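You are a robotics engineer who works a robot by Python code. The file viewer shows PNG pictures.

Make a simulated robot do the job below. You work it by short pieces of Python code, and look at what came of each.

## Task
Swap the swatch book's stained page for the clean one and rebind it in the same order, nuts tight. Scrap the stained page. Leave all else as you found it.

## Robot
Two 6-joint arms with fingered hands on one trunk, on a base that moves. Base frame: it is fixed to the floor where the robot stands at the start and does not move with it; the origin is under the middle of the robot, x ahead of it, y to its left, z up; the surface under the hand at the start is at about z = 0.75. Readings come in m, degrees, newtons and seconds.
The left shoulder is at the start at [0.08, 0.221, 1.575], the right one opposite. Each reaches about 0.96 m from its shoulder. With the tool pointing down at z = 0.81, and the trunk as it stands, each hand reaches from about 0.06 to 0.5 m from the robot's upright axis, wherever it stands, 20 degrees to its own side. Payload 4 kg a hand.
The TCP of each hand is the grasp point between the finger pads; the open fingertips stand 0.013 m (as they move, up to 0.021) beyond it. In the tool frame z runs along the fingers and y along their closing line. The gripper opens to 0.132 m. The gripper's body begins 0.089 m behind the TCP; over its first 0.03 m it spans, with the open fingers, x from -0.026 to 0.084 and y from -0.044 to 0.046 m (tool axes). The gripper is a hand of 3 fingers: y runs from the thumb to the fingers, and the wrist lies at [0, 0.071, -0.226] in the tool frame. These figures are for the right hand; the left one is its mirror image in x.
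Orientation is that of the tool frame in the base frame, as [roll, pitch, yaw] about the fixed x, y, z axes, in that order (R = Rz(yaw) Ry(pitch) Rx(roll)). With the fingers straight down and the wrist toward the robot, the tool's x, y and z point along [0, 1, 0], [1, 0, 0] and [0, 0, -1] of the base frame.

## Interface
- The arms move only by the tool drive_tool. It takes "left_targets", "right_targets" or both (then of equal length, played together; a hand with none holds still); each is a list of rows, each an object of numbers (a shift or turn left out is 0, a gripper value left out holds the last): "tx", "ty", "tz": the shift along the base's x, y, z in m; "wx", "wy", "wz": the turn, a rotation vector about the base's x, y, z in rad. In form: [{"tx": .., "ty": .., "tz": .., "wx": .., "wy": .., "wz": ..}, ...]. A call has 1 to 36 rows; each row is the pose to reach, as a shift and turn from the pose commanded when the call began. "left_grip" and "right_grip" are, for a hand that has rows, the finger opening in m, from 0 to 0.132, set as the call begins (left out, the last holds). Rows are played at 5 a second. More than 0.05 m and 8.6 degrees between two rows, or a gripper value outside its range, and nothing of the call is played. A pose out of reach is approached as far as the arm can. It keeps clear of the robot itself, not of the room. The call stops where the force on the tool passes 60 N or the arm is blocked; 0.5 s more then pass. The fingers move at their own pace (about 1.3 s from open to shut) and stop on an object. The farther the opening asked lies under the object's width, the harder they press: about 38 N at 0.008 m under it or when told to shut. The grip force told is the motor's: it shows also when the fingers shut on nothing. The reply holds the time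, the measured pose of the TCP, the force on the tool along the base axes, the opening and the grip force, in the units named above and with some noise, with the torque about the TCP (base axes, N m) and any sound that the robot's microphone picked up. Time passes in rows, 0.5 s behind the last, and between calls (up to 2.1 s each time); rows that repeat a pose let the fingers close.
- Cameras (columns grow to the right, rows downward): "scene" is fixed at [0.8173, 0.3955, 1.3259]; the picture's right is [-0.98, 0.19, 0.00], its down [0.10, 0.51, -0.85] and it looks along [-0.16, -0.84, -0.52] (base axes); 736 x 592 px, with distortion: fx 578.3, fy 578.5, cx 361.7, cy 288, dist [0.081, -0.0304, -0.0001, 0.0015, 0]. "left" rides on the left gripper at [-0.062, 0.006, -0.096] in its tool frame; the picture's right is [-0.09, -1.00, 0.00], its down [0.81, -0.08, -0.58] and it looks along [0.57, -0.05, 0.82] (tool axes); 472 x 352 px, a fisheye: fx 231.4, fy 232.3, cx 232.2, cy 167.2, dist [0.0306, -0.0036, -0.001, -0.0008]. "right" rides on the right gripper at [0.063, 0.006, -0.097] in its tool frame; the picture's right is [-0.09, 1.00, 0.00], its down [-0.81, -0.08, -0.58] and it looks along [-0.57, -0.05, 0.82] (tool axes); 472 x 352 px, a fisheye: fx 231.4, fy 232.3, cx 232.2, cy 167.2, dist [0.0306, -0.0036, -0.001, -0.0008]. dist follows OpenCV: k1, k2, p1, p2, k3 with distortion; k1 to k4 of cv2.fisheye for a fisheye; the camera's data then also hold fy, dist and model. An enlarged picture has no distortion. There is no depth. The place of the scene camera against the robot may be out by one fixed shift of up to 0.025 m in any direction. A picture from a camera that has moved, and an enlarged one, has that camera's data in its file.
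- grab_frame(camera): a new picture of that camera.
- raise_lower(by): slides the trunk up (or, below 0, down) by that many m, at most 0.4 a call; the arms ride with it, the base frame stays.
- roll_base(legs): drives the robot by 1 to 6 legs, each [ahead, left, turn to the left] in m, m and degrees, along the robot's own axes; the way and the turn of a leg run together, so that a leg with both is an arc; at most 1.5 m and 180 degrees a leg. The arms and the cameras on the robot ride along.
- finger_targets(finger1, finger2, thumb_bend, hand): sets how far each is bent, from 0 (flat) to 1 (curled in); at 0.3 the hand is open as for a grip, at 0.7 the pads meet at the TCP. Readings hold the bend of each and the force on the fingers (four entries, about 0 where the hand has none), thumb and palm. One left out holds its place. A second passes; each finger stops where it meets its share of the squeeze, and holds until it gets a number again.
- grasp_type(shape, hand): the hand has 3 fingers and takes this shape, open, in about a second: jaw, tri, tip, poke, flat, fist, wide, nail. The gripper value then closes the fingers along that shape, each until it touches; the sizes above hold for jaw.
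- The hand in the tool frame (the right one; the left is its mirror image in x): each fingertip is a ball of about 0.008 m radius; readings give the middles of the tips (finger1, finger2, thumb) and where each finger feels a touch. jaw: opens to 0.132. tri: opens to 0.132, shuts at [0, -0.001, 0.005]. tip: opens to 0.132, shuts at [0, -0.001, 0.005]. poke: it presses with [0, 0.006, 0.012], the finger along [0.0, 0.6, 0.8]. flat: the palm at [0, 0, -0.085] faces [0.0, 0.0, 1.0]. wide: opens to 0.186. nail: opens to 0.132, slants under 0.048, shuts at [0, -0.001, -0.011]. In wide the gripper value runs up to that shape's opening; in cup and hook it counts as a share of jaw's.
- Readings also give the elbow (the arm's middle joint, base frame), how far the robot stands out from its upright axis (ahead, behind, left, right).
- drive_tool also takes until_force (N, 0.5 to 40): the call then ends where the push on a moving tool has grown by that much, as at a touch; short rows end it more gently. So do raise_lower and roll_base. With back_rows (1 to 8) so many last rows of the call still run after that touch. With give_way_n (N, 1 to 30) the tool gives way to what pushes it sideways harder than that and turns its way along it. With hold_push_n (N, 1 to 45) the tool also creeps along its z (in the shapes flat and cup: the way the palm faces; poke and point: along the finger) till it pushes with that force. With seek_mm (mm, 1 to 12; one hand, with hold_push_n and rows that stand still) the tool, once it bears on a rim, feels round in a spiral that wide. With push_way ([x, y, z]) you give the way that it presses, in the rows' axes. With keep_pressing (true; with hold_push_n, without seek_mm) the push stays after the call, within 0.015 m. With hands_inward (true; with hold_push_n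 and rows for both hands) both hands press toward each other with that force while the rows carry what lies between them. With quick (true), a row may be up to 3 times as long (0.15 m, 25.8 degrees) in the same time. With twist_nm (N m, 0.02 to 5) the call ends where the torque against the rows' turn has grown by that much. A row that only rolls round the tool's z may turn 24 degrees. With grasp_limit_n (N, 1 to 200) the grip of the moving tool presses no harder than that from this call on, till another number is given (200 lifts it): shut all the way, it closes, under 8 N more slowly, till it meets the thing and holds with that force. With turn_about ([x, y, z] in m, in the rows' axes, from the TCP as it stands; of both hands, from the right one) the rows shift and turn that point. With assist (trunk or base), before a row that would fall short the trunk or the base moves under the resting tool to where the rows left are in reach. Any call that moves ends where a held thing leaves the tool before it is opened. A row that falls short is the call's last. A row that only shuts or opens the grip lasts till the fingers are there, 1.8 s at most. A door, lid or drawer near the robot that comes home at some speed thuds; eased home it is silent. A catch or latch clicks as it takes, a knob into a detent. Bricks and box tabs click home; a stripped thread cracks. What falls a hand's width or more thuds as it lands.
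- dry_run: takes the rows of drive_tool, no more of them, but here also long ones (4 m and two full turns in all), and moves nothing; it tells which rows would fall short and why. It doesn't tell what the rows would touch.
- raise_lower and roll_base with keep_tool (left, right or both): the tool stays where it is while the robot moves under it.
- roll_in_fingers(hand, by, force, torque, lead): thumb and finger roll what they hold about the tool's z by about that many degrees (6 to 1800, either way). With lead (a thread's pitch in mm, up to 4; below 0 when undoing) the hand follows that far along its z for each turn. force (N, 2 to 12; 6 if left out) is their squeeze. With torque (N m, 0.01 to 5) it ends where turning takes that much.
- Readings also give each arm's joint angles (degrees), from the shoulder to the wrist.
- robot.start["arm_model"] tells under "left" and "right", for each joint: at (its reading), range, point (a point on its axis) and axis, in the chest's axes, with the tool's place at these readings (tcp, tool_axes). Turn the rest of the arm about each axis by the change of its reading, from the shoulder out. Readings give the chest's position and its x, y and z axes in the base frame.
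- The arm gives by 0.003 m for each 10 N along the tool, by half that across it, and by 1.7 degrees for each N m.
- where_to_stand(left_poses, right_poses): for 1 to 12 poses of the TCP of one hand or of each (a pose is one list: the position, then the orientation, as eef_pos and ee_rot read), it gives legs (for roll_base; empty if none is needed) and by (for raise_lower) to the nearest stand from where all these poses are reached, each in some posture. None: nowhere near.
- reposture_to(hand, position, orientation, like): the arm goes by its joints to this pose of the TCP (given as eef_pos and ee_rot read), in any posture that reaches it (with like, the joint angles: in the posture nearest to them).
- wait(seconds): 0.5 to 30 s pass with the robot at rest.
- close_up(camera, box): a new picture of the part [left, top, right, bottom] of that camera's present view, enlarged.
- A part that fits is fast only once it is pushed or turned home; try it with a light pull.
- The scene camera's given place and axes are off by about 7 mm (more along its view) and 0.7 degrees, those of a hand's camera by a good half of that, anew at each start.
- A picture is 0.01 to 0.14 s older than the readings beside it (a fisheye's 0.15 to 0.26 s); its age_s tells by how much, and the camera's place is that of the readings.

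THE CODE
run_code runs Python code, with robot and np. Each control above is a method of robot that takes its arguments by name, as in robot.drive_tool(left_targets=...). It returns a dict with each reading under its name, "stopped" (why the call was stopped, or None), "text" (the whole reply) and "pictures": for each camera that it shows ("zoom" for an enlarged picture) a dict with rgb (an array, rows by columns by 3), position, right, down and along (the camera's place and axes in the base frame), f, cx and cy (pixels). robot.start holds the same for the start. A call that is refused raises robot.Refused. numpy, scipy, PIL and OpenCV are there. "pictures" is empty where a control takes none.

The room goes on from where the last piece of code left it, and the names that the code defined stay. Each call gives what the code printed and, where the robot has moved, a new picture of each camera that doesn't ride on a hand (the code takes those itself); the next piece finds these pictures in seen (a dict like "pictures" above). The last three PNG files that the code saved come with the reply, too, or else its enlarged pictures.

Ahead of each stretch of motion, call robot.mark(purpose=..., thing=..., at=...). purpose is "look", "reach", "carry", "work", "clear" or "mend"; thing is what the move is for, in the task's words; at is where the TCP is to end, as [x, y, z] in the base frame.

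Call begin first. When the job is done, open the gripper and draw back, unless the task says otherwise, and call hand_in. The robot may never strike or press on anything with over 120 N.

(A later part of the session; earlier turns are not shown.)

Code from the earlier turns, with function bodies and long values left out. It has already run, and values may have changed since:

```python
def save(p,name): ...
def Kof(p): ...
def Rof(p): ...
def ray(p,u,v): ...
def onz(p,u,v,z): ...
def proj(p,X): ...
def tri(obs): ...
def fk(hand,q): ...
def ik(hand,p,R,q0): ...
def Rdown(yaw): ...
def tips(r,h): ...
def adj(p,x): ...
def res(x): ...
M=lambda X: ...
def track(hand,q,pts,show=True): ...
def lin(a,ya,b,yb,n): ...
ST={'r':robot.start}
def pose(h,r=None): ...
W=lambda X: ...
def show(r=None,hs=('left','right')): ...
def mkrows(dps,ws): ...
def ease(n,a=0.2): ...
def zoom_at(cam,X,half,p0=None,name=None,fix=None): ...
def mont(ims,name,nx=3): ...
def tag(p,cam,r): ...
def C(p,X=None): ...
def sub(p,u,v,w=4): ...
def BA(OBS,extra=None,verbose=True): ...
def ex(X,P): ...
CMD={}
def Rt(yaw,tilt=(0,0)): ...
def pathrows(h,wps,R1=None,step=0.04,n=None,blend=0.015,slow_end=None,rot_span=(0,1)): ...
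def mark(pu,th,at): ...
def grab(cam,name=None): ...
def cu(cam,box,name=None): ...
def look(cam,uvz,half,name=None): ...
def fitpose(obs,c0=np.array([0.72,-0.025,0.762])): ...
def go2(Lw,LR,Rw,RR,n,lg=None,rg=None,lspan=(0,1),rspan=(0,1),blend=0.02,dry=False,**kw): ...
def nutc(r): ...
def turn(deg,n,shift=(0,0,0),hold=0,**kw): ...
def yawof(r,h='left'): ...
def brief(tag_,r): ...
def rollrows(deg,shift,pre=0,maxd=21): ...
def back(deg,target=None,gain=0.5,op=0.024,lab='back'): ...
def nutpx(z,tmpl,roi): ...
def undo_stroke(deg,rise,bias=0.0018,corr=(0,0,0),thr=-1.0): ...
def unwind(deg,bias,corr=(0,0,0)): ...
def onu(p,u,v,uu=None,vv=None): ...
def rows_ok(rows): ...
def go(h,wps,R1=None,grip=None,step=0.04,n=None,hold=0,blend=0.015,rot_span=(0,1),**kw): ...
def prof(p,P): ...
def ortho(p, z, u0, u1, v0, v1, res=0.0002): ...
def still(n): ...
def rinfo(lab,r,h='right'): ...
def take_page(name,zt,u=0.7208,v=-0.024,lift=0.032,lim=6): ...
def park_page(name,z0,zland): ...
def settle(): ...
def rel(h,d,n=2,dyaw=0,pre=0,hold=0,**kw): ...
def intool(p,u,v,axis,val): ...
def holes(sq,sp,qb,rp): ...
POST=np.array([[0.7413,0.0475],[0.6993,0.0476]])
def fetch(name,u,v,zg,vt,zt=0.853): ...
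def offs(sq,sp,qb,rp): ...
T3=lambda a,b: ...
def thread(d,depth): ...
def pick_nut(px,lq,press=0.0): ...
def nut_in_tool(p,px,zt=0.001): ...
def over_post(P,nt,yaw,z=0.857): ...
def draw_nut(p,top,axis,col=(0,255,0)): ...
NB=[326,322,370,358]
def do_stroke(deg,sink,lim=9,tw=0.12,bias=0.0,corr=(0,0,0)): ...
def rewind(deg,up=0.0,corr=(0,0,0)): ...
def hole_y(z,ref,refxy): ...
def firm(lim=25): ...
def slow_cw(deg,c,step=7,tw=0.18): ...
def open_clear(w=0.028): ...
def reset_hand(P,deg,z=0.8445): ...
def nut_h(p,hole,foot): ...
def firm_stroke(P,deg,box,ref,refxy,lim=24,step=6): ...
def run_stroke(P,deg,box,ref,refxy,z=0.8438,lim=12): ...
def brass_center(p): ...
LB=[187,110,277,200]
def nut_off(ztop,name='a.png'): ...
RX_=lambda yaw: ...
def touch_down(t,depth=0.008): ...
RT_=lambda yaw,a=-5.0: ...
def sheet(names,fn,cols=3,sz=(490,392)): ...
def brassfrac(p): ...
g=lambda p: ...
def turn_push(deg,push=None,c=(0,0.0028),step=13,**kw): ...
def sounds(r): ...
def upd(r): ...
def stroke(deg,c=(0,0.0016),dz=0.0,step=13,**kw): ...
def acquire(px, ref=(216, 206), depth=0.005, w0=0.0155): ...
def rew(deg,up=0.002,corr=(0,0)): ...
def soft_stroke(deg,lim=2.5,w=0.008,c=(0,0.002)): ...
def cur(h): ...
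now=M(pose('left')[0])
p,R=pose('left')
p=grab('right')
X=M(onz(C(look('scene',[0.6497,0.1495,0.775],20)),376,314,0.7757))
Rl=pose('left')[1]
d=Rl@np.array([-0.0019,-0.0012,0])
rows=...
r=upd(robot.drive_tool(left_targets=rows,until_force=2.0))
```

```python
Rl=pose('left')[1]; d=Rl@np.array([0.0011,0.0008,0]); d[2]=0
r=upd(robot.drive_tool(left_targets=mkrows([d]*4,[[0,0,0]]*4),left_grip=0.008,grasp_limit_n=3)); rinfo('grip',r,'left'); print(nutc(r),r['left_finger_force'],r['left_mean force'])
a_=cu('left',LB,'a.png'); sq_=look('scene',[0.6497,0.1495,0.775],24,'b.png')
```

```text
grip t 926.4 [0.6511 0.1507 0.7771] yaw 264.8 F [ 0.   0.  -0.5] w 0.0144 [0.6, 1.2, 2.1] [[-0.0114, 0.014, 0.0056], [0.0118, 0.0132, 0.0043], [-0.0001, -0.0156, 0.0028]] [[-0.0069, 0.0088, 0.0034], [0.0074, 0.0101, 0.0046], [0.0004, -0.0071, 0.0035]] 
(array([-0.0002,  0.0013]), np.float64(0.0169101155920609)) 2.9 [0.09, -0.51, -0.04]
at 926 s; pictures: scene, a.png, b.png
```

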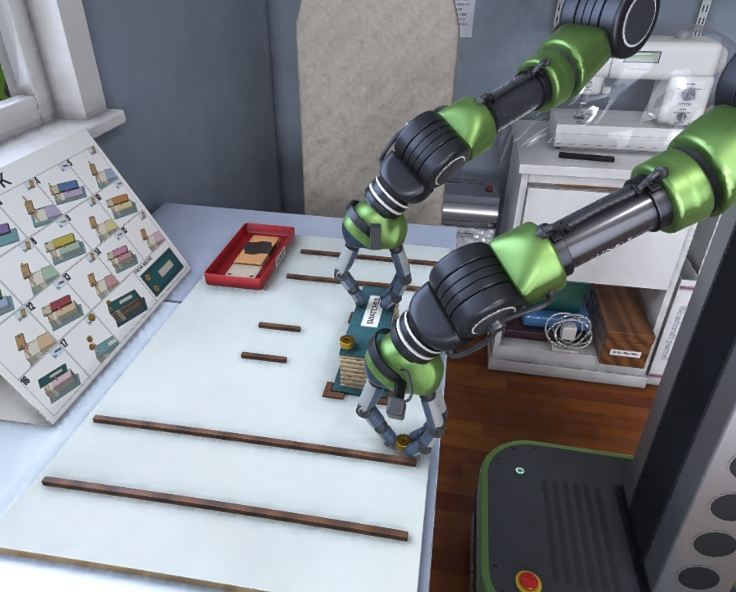

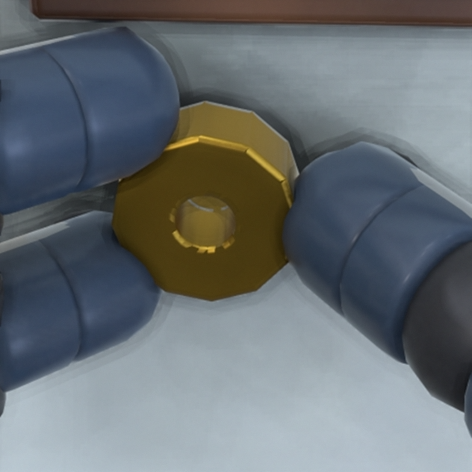

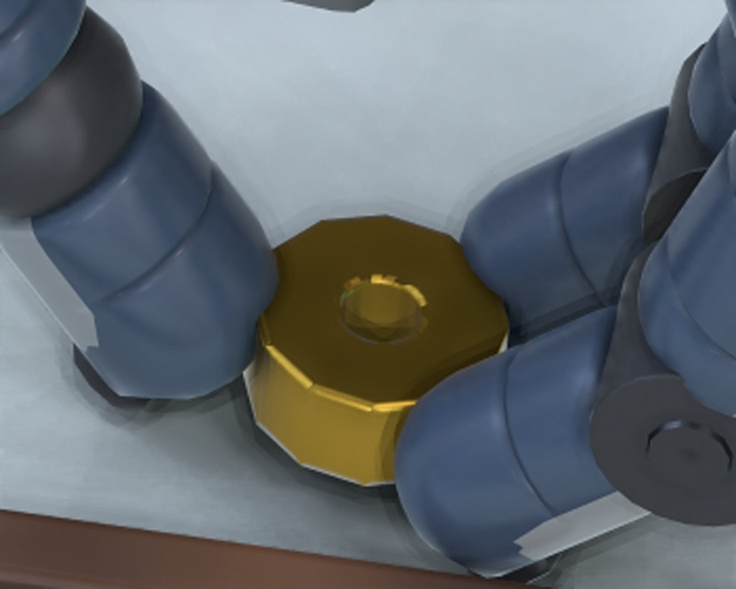

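```python
import inspect
r=ST['r']
rinfo('L',r,'left'); rinfo('R',r,'right')
a=cu('left',LB); b=cu('scene',NB); c=look('right',[0.72,0.047,0.84],60); d=cu('scene',[300,300,440,410])
mont([a,b,c,d],'a.png',2)
save(grab('scene'),'b.png')
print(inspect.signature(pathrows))
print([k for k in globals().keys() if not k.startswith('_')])
```

```text
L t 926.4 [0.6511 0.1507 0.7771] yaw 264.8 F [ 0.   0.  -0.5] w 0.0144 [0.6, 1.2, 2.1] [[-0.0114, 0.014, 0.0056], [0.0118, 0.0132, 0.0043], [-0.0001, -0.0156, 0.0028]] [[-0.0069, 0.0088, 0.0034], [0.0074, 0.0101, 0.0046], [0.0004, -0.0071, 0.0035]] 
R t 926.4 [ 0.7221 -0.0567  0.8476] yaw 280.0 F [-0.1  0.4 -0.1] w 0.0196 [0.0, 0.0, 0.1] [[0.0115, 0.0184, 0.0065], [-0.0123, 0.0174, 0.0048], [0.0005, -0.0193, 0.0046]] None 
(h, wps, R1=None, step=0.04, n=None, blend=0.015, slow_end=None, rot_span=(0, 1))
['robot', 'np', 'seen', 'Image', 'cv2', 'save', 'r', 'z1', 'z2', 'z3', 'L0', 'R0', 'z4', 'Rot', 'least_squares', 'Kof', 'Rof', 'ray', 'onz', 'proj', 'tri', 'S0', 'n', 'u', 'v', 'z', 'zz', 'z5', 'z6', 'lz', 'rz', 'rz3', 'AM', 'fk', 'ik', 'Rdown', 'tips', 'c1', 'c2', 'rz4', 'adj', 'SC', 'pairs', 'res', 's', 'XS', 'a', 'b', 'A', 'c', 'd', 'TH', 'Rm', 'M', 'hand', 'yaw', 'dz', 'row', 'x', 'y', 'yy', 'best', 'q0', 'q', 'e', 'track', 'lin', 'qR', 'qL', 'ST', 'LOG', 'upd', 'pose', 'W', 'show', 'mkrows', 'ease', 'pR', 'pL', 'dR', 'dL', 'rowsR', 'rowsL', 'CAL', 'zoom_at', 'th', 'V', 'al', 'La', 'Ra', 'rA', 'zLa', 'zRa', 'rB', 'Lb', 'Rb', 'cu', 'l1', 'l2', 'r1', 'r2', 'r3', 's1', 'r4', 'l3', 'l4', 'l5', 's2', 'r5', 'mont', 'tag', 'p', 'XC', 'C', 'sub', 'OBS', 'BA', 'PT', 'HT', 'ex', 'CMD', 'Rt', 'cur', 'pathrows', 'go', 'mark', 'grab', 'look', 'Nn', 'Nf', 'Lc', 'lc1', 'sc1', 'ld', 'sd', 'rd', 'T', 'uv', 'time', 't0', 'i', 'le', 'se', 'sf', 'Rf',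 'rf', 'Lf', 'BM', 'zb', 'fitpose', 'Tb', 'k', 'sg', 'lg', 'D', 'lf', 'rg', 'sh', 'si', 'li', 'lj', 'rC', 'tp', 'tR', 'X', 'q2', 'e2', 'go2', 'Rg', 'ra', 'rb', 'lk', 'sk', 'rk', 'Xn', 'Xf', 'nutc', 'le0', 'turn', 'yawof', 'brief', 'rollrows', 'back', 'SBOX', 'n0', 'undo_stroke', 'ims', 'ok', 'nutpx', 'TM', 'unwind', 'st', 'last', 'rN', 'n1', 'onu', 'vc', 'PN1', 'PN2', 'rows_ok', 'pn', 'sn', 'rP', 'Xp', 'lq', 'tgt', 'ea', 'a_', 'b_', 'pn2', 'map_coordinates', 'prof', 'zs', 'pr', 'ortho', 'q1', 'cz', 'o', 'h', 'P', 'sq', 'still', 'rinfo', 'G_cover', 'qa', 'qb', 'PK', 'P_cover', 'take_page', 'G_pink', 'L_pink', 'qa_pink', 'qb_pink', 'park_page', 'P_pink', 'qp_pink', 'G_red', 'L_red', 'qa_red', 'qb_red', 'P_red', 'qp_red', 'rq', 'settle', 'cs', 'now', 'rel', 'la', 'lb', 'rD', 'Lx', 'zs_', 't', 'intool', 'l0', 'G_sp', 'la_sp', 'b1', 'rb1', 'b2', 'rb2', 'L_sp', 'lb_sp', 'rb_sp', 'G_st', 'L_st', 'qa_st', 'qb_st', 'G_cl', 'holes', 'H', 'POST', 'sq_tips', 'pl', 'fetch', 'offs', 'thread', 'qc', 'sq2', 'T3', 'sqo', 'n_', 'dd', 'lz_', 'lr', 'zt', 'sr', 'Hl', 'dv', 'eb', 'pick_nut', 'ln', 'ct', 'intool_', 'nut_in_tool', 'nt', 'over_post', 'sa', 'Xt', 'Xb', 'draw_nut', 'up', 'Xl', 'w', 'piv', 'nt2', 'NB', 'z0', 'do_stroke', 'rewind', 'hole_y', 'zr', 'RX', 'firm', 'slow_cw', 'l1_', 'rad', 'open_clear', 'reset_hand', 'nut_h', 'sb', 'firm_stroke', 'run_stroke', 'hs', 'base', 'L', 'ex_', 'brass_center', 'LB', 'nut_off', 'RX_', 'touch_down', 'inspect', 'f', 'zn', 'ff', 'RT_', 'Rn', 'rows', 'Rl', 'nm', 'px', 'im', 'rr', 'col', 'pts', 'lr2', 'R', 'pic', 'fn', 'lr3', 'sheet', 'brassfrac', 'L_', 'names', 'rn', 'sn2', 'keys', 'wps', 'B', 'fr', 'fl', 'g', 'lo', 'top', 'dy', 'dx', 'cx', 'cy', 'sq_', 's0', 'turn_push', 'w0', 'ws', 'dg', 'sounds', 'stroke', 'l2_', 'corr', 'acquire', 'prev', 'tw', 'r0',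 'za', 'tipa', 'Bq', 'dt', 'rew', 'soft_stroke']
at 926 s; pictures: a.png, b.png
```

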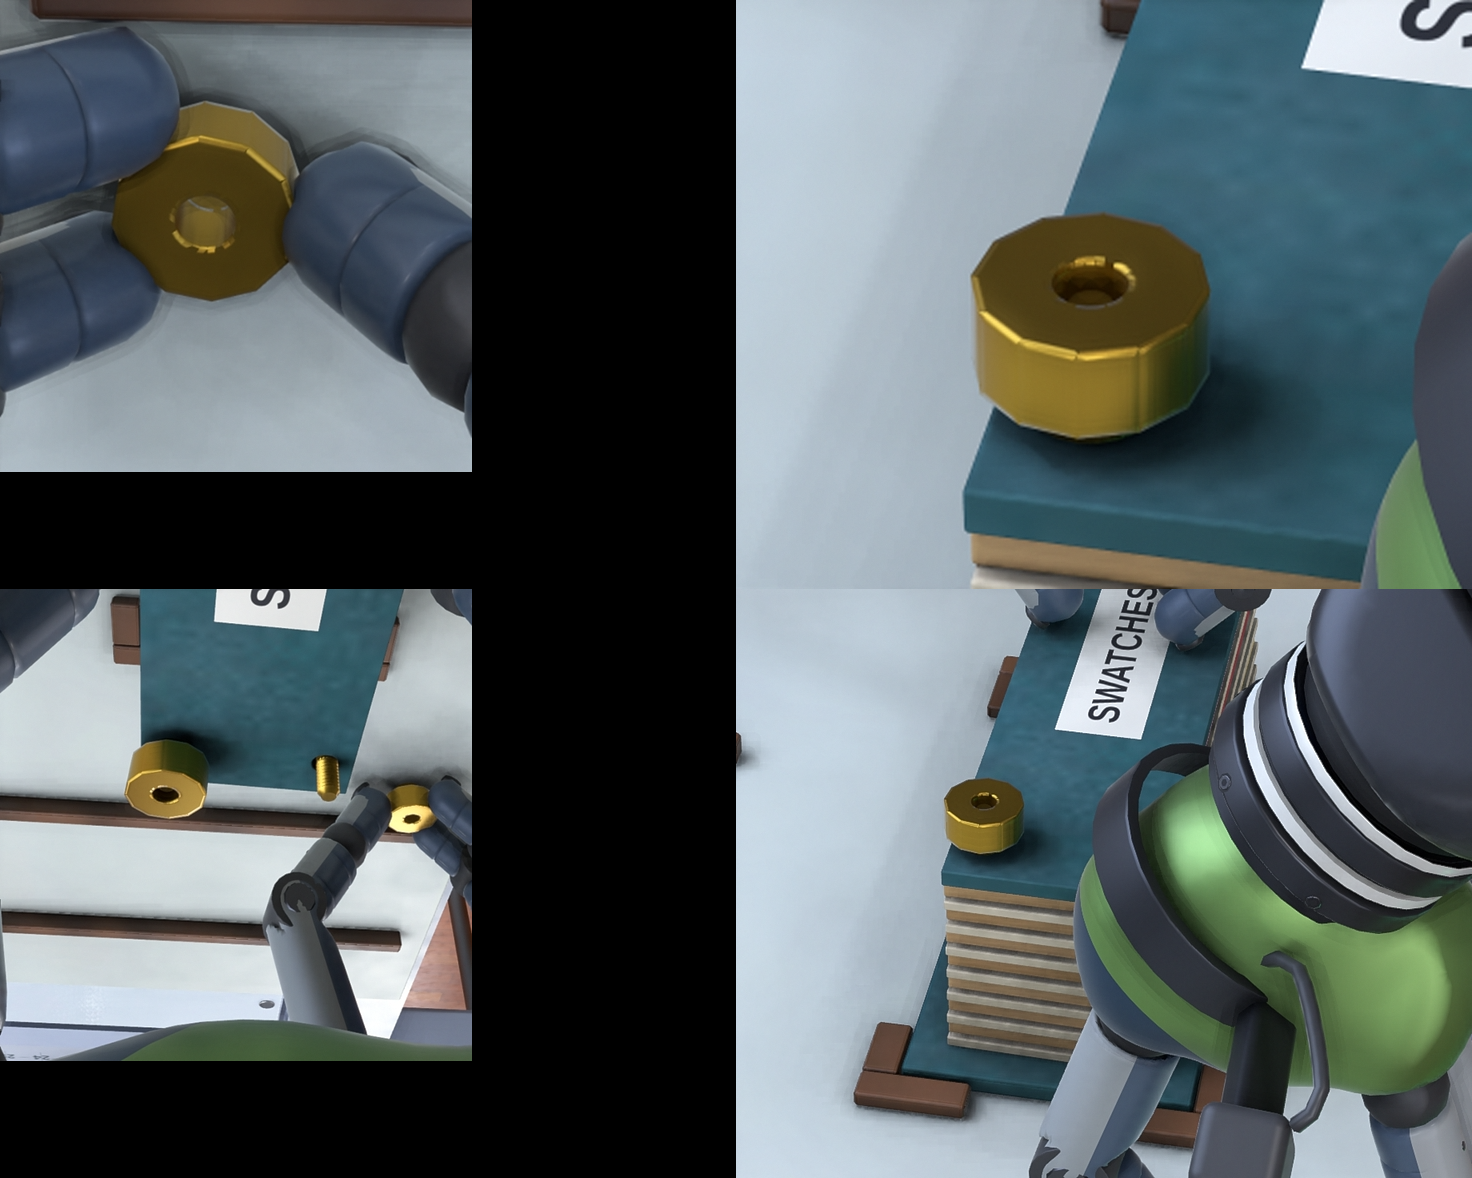

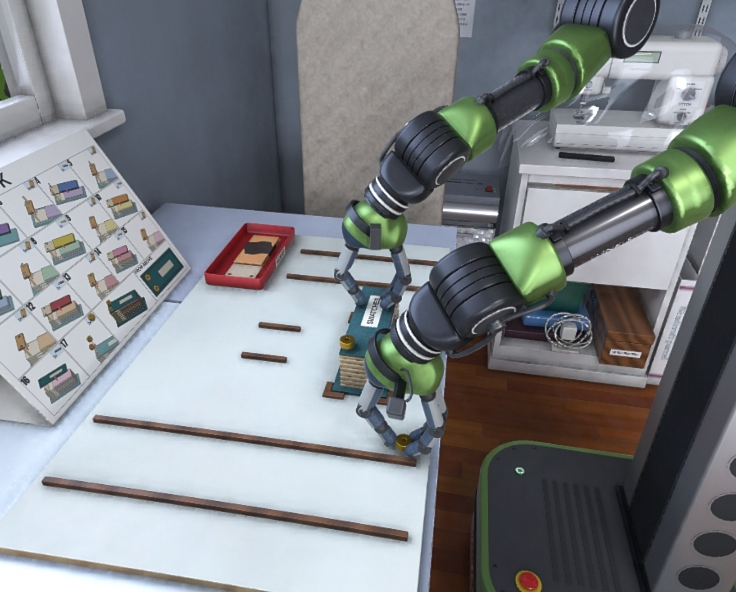

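```python
a=cu('left',LB)
print(nut_in_tool(a,(205,219),0.0016))
print(pose('left')[1], Rt(265), RX_(265))
print(POST)
```

```text
[-0.0012  0.0024  0.0016]
[[-0.4446 -0.8954 -0.0219]
 [-0.8957  0.4444  0.0148]
 [-0.0035  0.0262 -0.9997]] [[-0.4415 -0.8973 -0.    ]
 [-0.8973  0.4415  0.    ]
 [ 0.      0.     -1.    ]] [[-0.4415 -0.8971 -0.0188]
 [-0.8973  0.4414  0.0092]
 [ 0.      0.0209 -0.9998]]
[[0.7413 0.0475]
 [0.6993 0.0476]]
at 926 s; pictures: 1168_zoom.png
```

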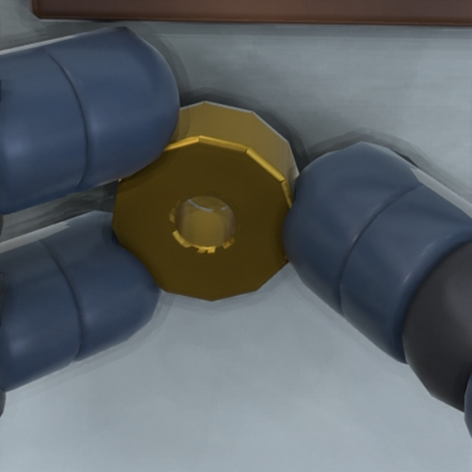

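```python
mark('carry','near nut to its post',[0.6993,0.0475,0.851])
la=cu('left',LB)
CMD.clear()
r=rel('left',[0,0,0.012],n=3); rinfo('lift',r,'left'); print(nutc(r))
lb=cu('left',LB); sc=look('scene',[0.651,0.151,0.78],22)
mont([la,lb,sc],'a.png',3)
```

```text
lift t 927.3 [0.6524 0.1498 0.7891] yaw 264.8 F [ 1.  -0.3  0.7] w 0.0139 [0.9, 1.3, 2.2] [[-0.0114, 0.014, 0.0056], [0.0118, 0.0132, 0.0043], [-0.0001, -0.0156, 0.0028]] [[-0.0072, 0.0089, 0.005], [0.0069, 0.0096, 0.0049], [0.0003, -0.0071, 0.0042]] 
(array([-0.0002,  0.0013]), np.float64(0.0169101155920609))
at 927 s; pictures: scene
```

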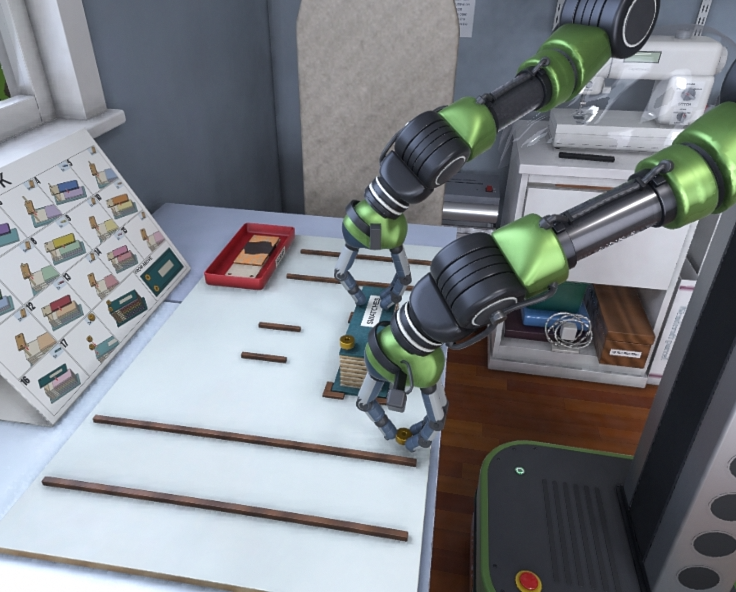

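View a.png

```text
The path a.png is not an absolute path, it should start with `/`. Maybe you meant /a.png?
```

```python
import os; print(os.getcwd())
lc=cu('left',LB)
mont([la,lb,lc,sc],'m1.png',2)
```

```text
/workdir/runs/start0
at 927 s; pictures: m1.png
```

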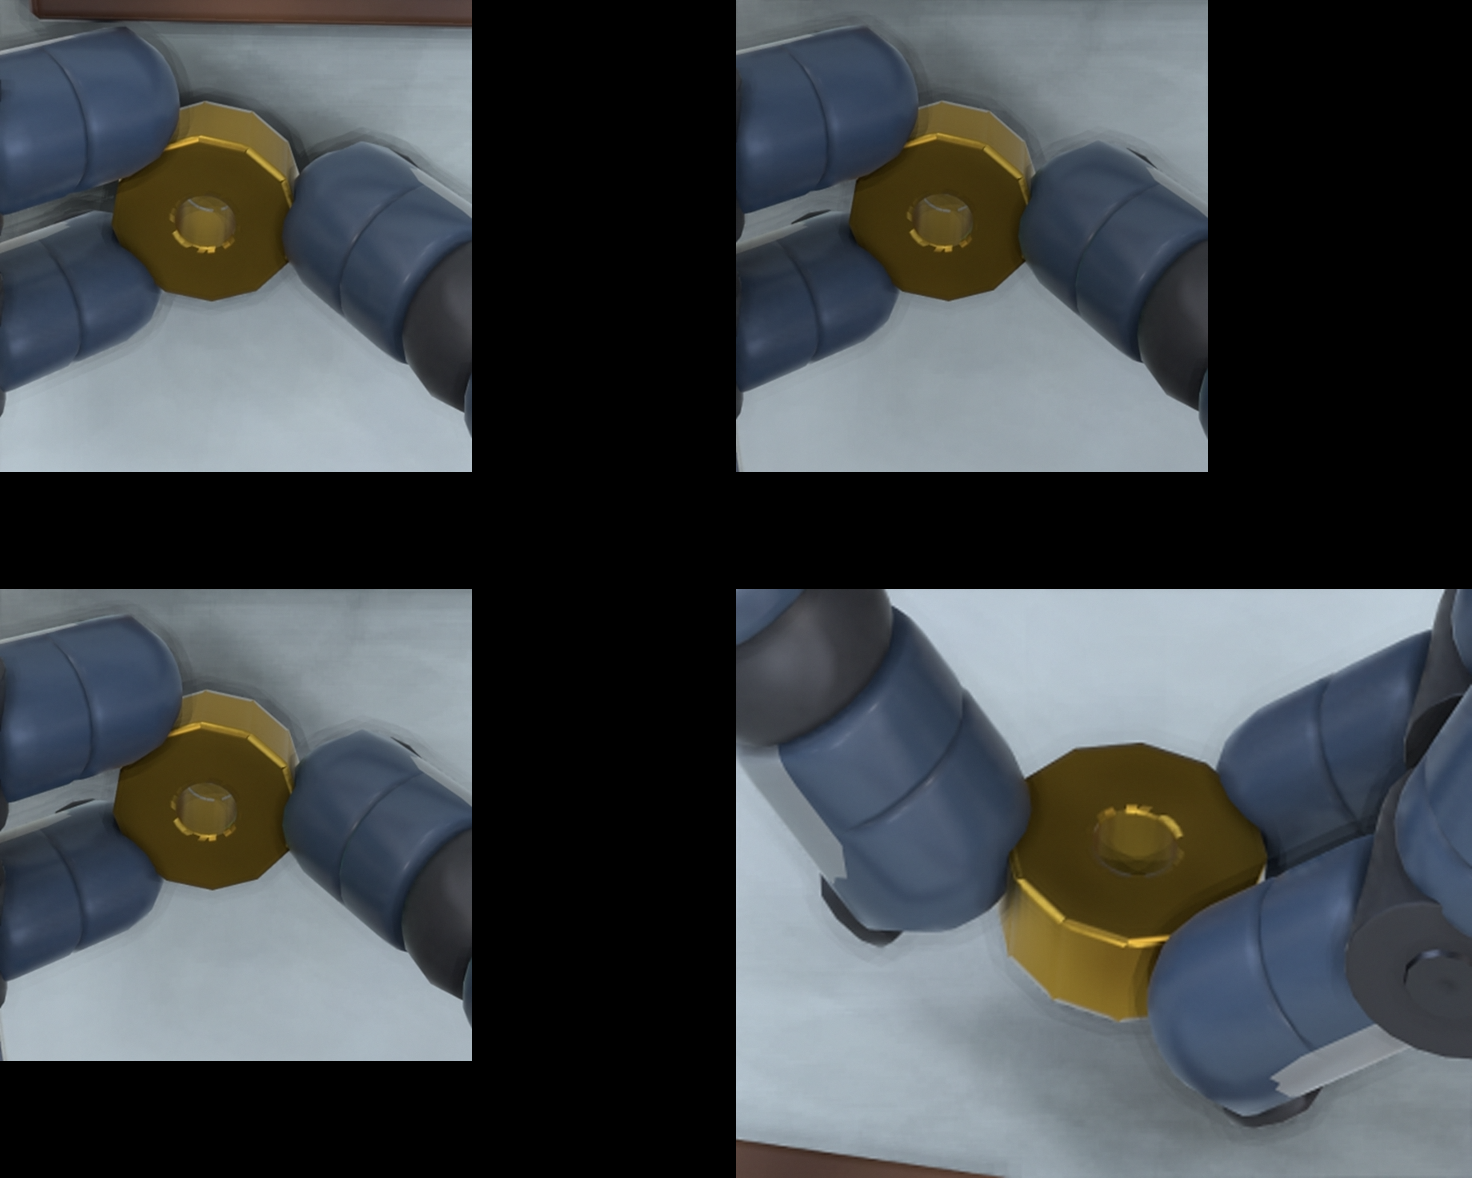

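```python
nt=np.array([-0.0008,0.002,0.0016]); P=[0.6993,0.0475]
off=M(RX_(245)@nt); T=[P[0]-off[0],P[1]-off[1]]; now=M(pose('left')[0]); print(T)
r=go('left',[[now[0]+0.005,now[1]-0.01,0.872],[*T,0.872],[*T,0.858]],RX_(245),n=14,blend=0.03,rot_span=(0.3,0.97),hold=1); rinfo('over',r,'left'); print('Fr',r['right_wrist_force'])
la=cu('left',LB); sa=look('scene',[P[0],P[1],0.845],22); ra=look('right',[P[0],P[1],0.843],26)
mont([la,sa,ra],'m2.png',2)
```

```text
[np.float64(0.7008044918732831), np.float64(0.045915741582686145)]
t 930.4 stopped: None
  left uvz [0.7008 0.0459 0.859 ] rpy [ 178.9   -0.1 -114.8] F [-0.3  0.7  0.2] T [0. 0. 0.] w 0.0139 ff 2.6 [0.7, 1.3, 0.0, 0.1, 2.3, 0.1] q [5.1, -10.6, 0.0, 90.8, 24.8, -47.7, 139.0]
over t 930.4 [0.7008 0.0459 0.859 ] yaw 245.2 F [-0.3  0.7  0.2] w 0.0139 [0.7, 1.3, 2.3] [[-0.0114, 0.014, 0.0056], [0.0118, 0.0132, 0.0043], [-0.0001, -0.0156, 0.0028]] [[-0.0068, 0.0091, 0.0054], [0.0075, 0.0102, 0.0054], [0.0001, -0.0075, 0.0046]] 
Fr [0.4, -0.5, -0.4]
at 930 s; pictures: scene, m2.png
```

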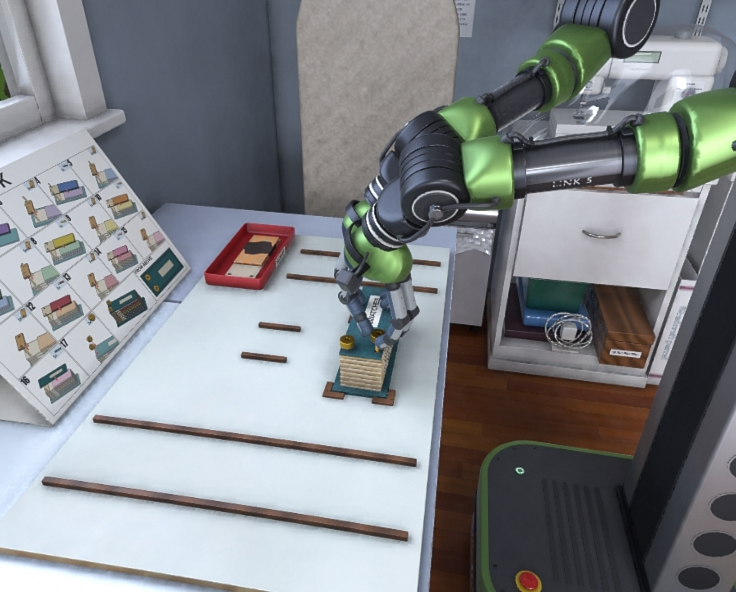

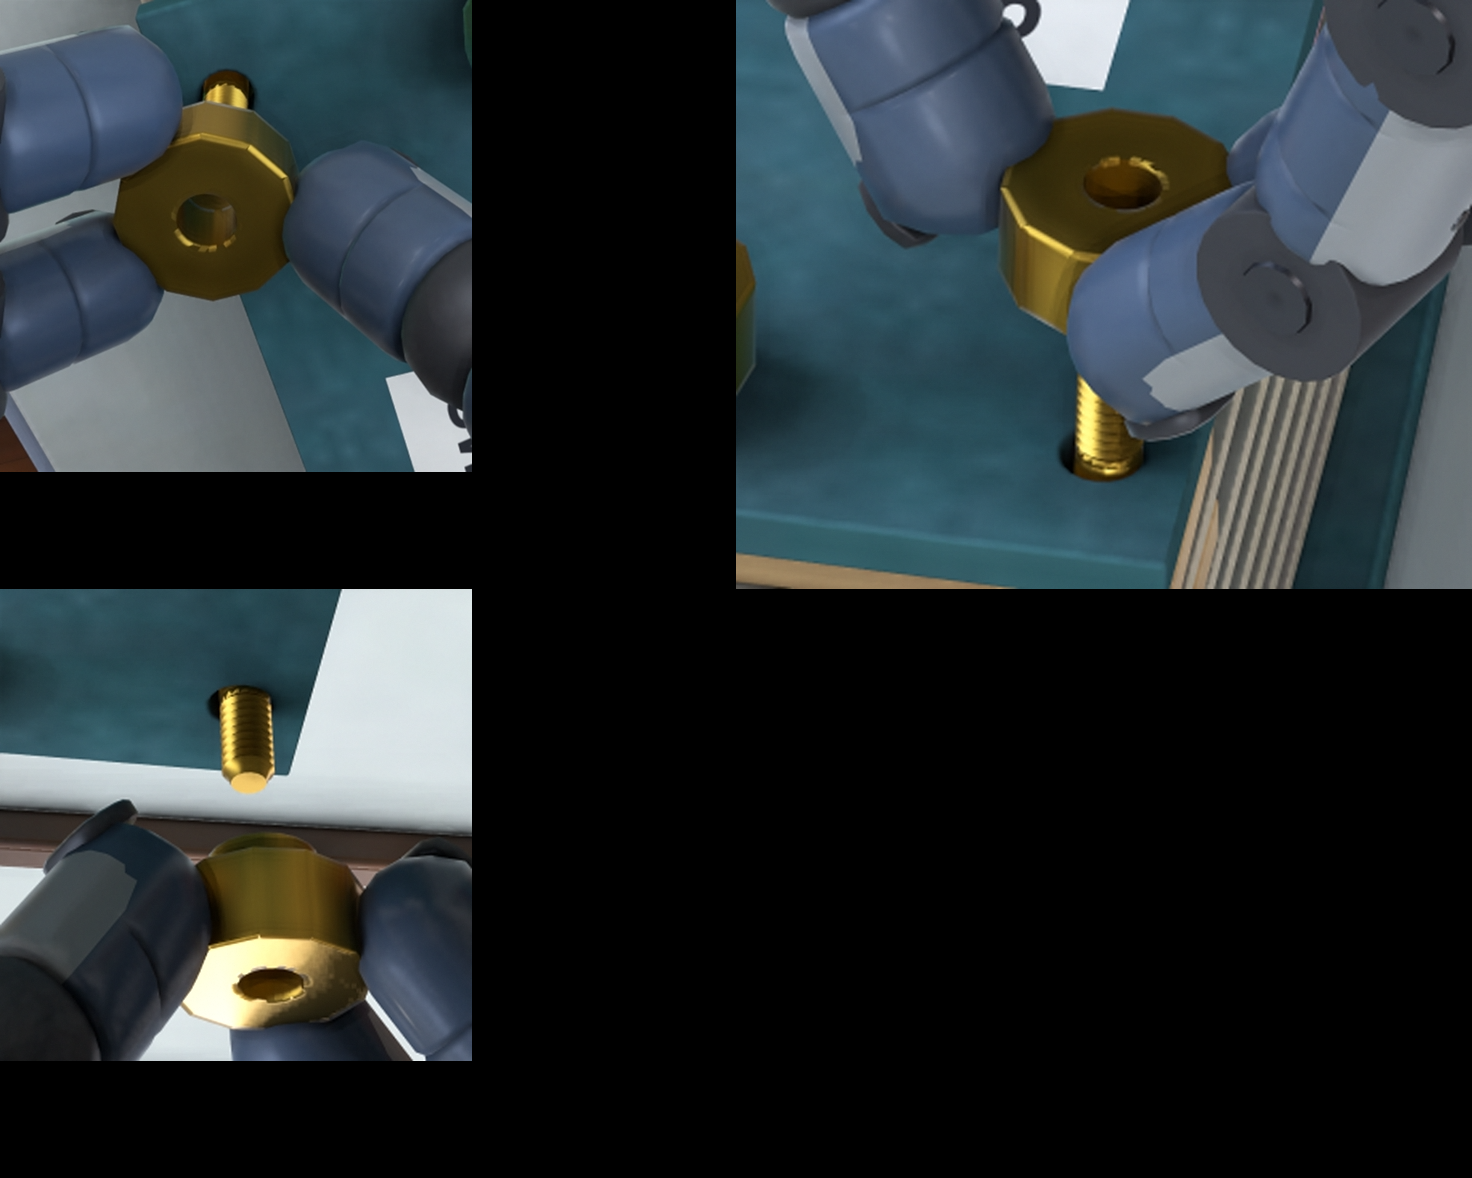

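```python
Xh=T3((sa,386,183),(ra,271,396)); Xb=T3((sa,374,459),(ra,245,109)); print(Xh,Xb)
Xh2=T3((sa,386,183),(la,206,220)); print(Xh2, T3((ra,271,396),(la,206,220)))
print('post base by left',T3((sa,374,459),(la,228,92)))
print('tip',M(onz(C(ra),249,193,0.839)))
for nm,p in (('s',sa),('r',ra),('l',la)):
    print(nm,[proj(C(p),W([Xb[0],Xb[1],z]))[0].round(0) for z in (Xb[2],0.839,0.845,Xh[2])])
```

```text
[0.6968 0.0508 0.8603] [0.6979 0.0476 0.828 ]
[0.6989 0.0457 0.8561] [0.6981 0.0483 0.861 ]
post base by left [0.6999 0.0458 0.8258]
tip [0.6973 0.0476 0.839 ]
s [array([381., 459.]), array([385., 359.]), array([387., 303.]), array([392., 160.])]
r [array([239., 109.]), array([243., 193.]), array([246., 242.]), array([252., 379.])]
l [array([201.,  99.]), array([197., 138.]), array([195., 162.]), array([188., 231.])]
at 930 s; pictures: none, as the robot has not moved
```

```python
print('L+R', T3((ra,271,396),(la,206,220))-T3((ra,245,113),(la,228,92)), T3((ra,245,113),(la,228,92)))
print('S+R', T3((ra,271,396),(sa,386,183))-T3((ra,245,113),(sa,374,459)))
print('S+L', T3((la,206,220),(sa,386,183))-T3((la,228,92),(sa,374,459)))
la2=cu('left',[207,115,257,165]); ra2=look('right',[0.698,0.0475,0.835],12); sa2=look('scene',[0.698,0.0475,0.832],10)
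mont([la2,sa2,ra2],'m3.png',2)
for p in (sa,ra,la): print(M(C(p)['position']))
```

```text
L+R [-0.0013  0.001   0.0327] [0.6994 0.0474 0.8283]
S+R [-0.0011  0.0028  0.032 ]
S+L [-0.0011 -0.0001  0.0304]
[0.6181 0.6721 1.3168]
[ 0.7236 -0.1265  0.9557]
[0.7274 0.1091 0.968 ]
at 930 s; pictures: m3.png
```

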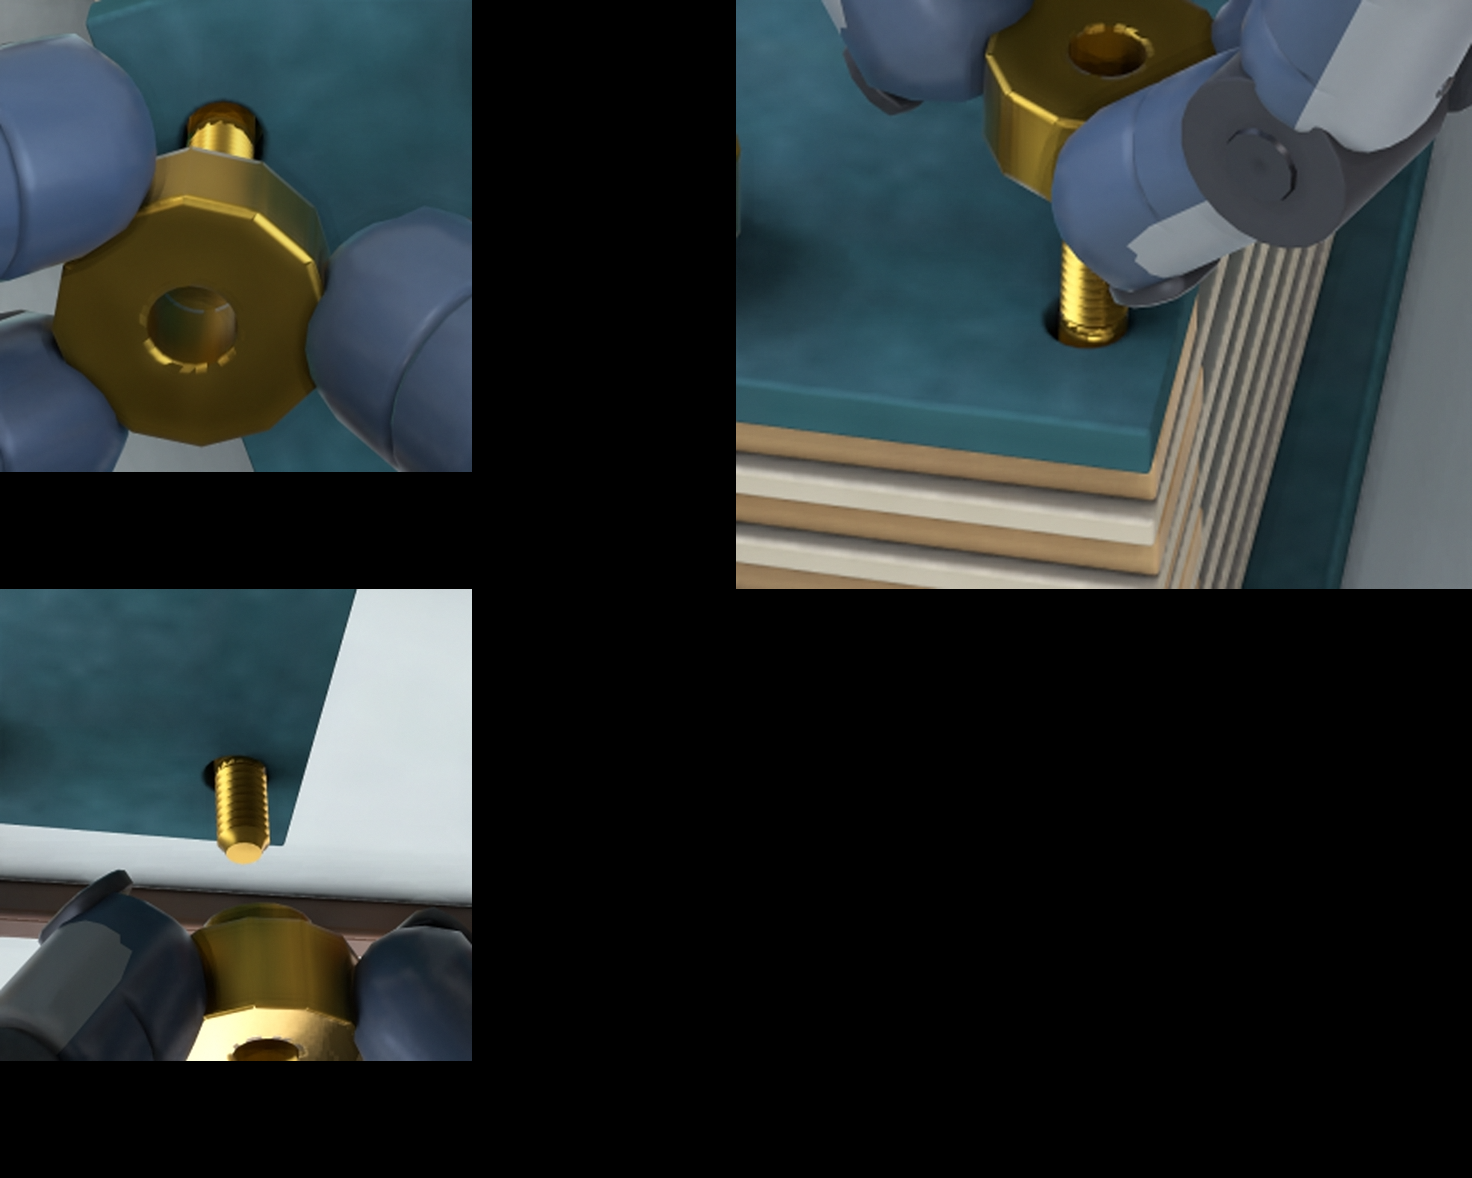

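```python
CMD.clear()
r=rel('left',[0.0011,-0.0014,-0.0072],n=3,hold=1); rinfo('low',r,'left')
la=cu('left',LB); sa=look('scene',[P[0],P[1],0.843],22); ra=look('right',[P[0],P[1],0.843],26)
mont([la,sa,ra],'m1.png',2)
```

```text
low t 931.3 [0.6994 0.045  0.851 ] yaw 245.2 F [-0.2 -0.2 -0.2] w 0.0132 [0.5, 0.7, 1.4] [[-0.0119, 0.0131, 0.0057], [0.0117, 0.0131, 0.0055], [-0.0004, -0.0136, 0.0028]] [[-0.006, 0.0089, 0.0041], [0.0067, 0.0082, 0.0042], [0.0, -0.0081, 0.0039]]
at 931 s; pictures: scene, m1.png
```

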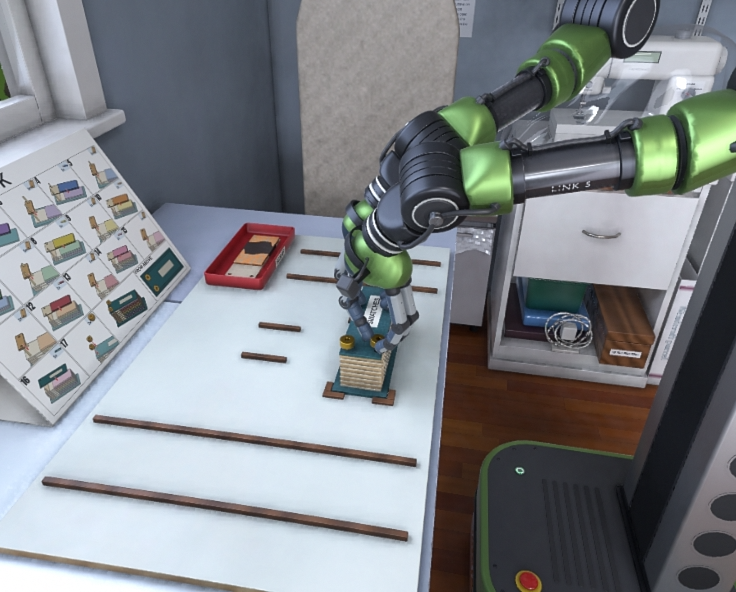

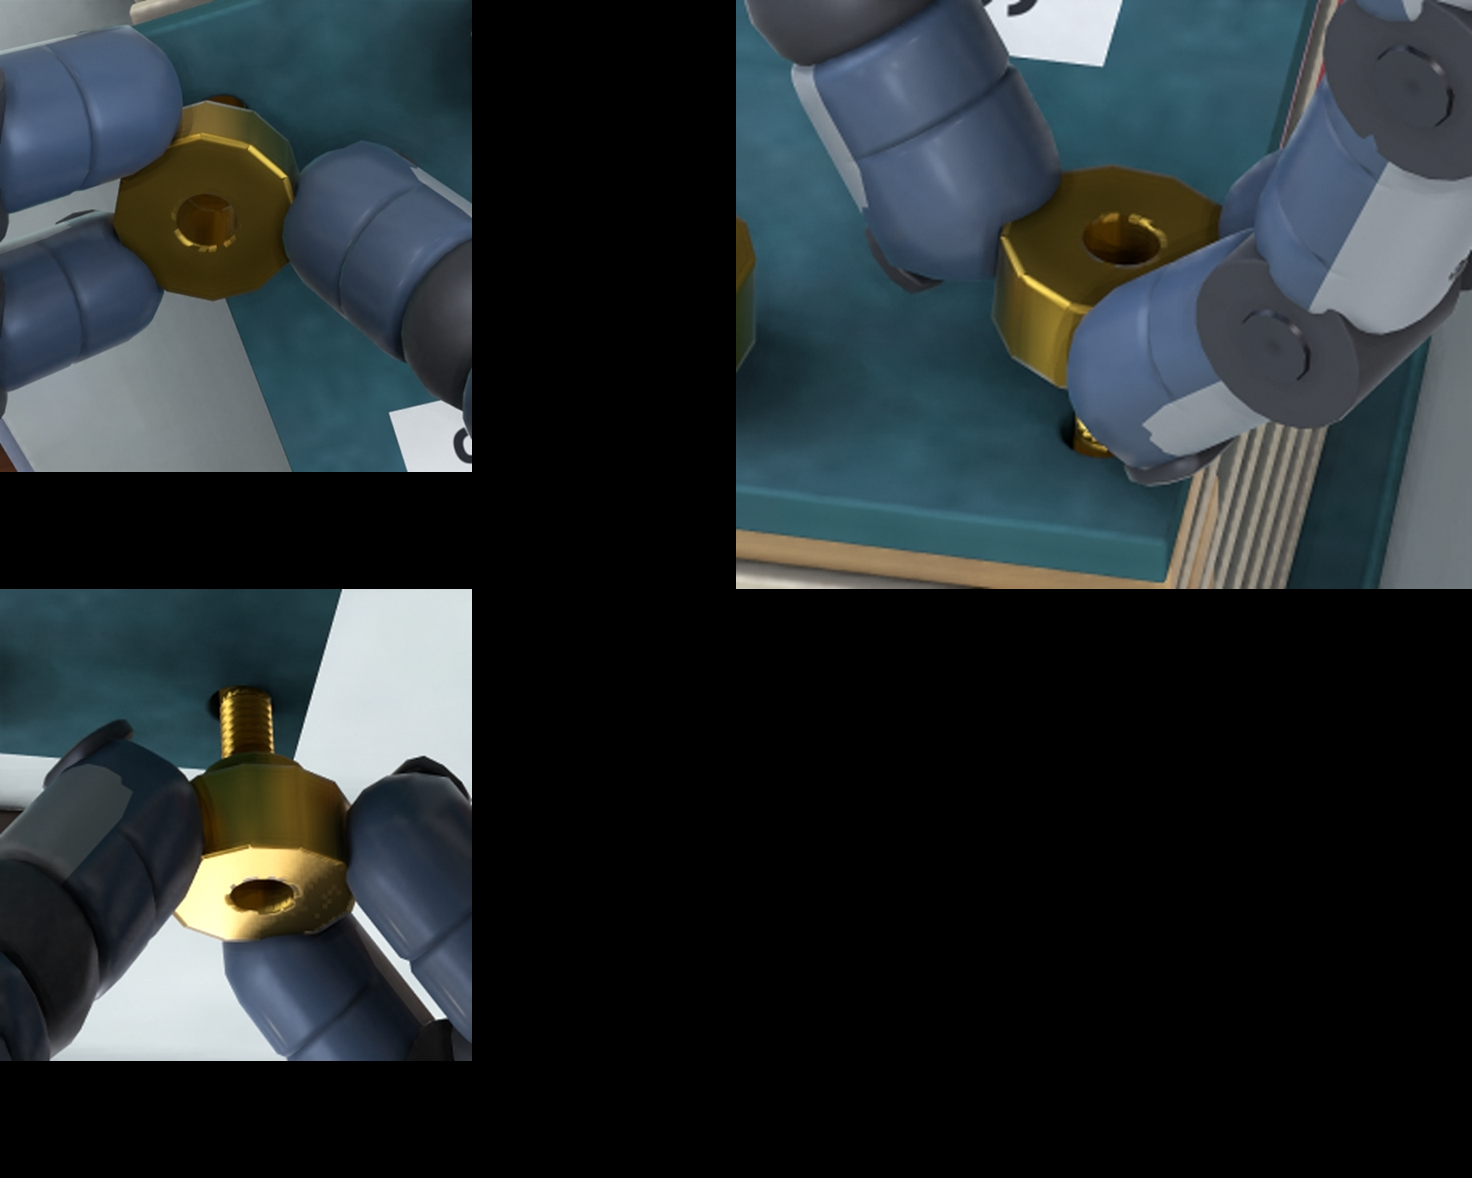

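```python
la=cu('left',LB); sb=look('scene',[P[0],P[1],0.845],22); rb=look('right',[P[0],P[1],0.843],26)
mont([la,sb,rb],'m2.png',2)
print('S+R', T3((ra,262,306),(sa,385,240)))
print('L+R', T3((ra,262,306),(la,206,220)))
```

```text
S+R [0.697  0.05   0.8511]
L+R [0.6981 0.0484 0.8515]
at 931 s; pictures: m2.png
```

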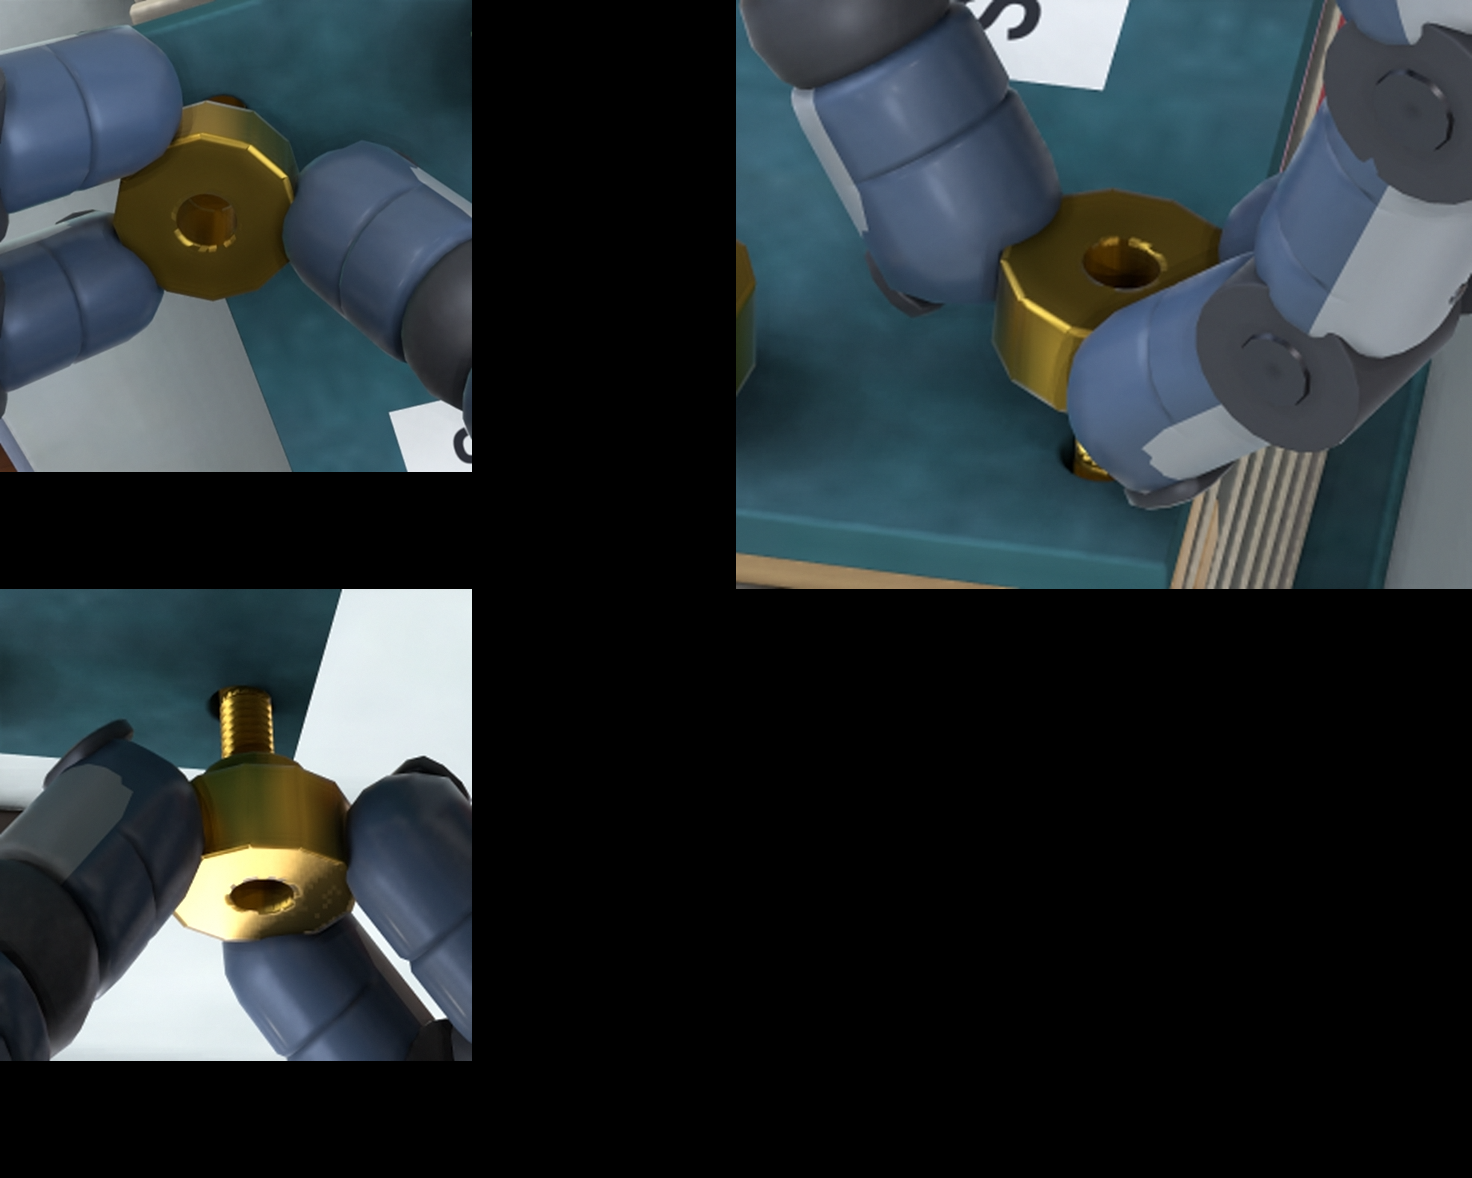

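```python
r=settle(); rinfo('s',r,'left'); print(r['left_ee_rot'])
la=cu('left',LB); sb=look('scene',[P[0],P[1],0.845],22); rb=look('right',[P[0],P[1],0.843],26)
mont([la,sb,rb],'m3.png',2)
```

```text
s t 931.8 [0.6994 0.045  0.8511] yaw 245.3 F [0.2 0.7 0.2] w 0.0132 [0.5, 0.8, 1.4] [[-0.0119, 0.0131, 0.0057], [0.0117, 0.0131, 0.0055], [-0.0004, -0.0136, 0.0028]] [[-0.0071, 0.0091, 0.0044], [0.0064, 0.009, 0.0043], [0.0, -0.0073, 0.0041]] 
[178.9, -0.1, -135.9]
at 932 s; pictures: scene, m3.png
```

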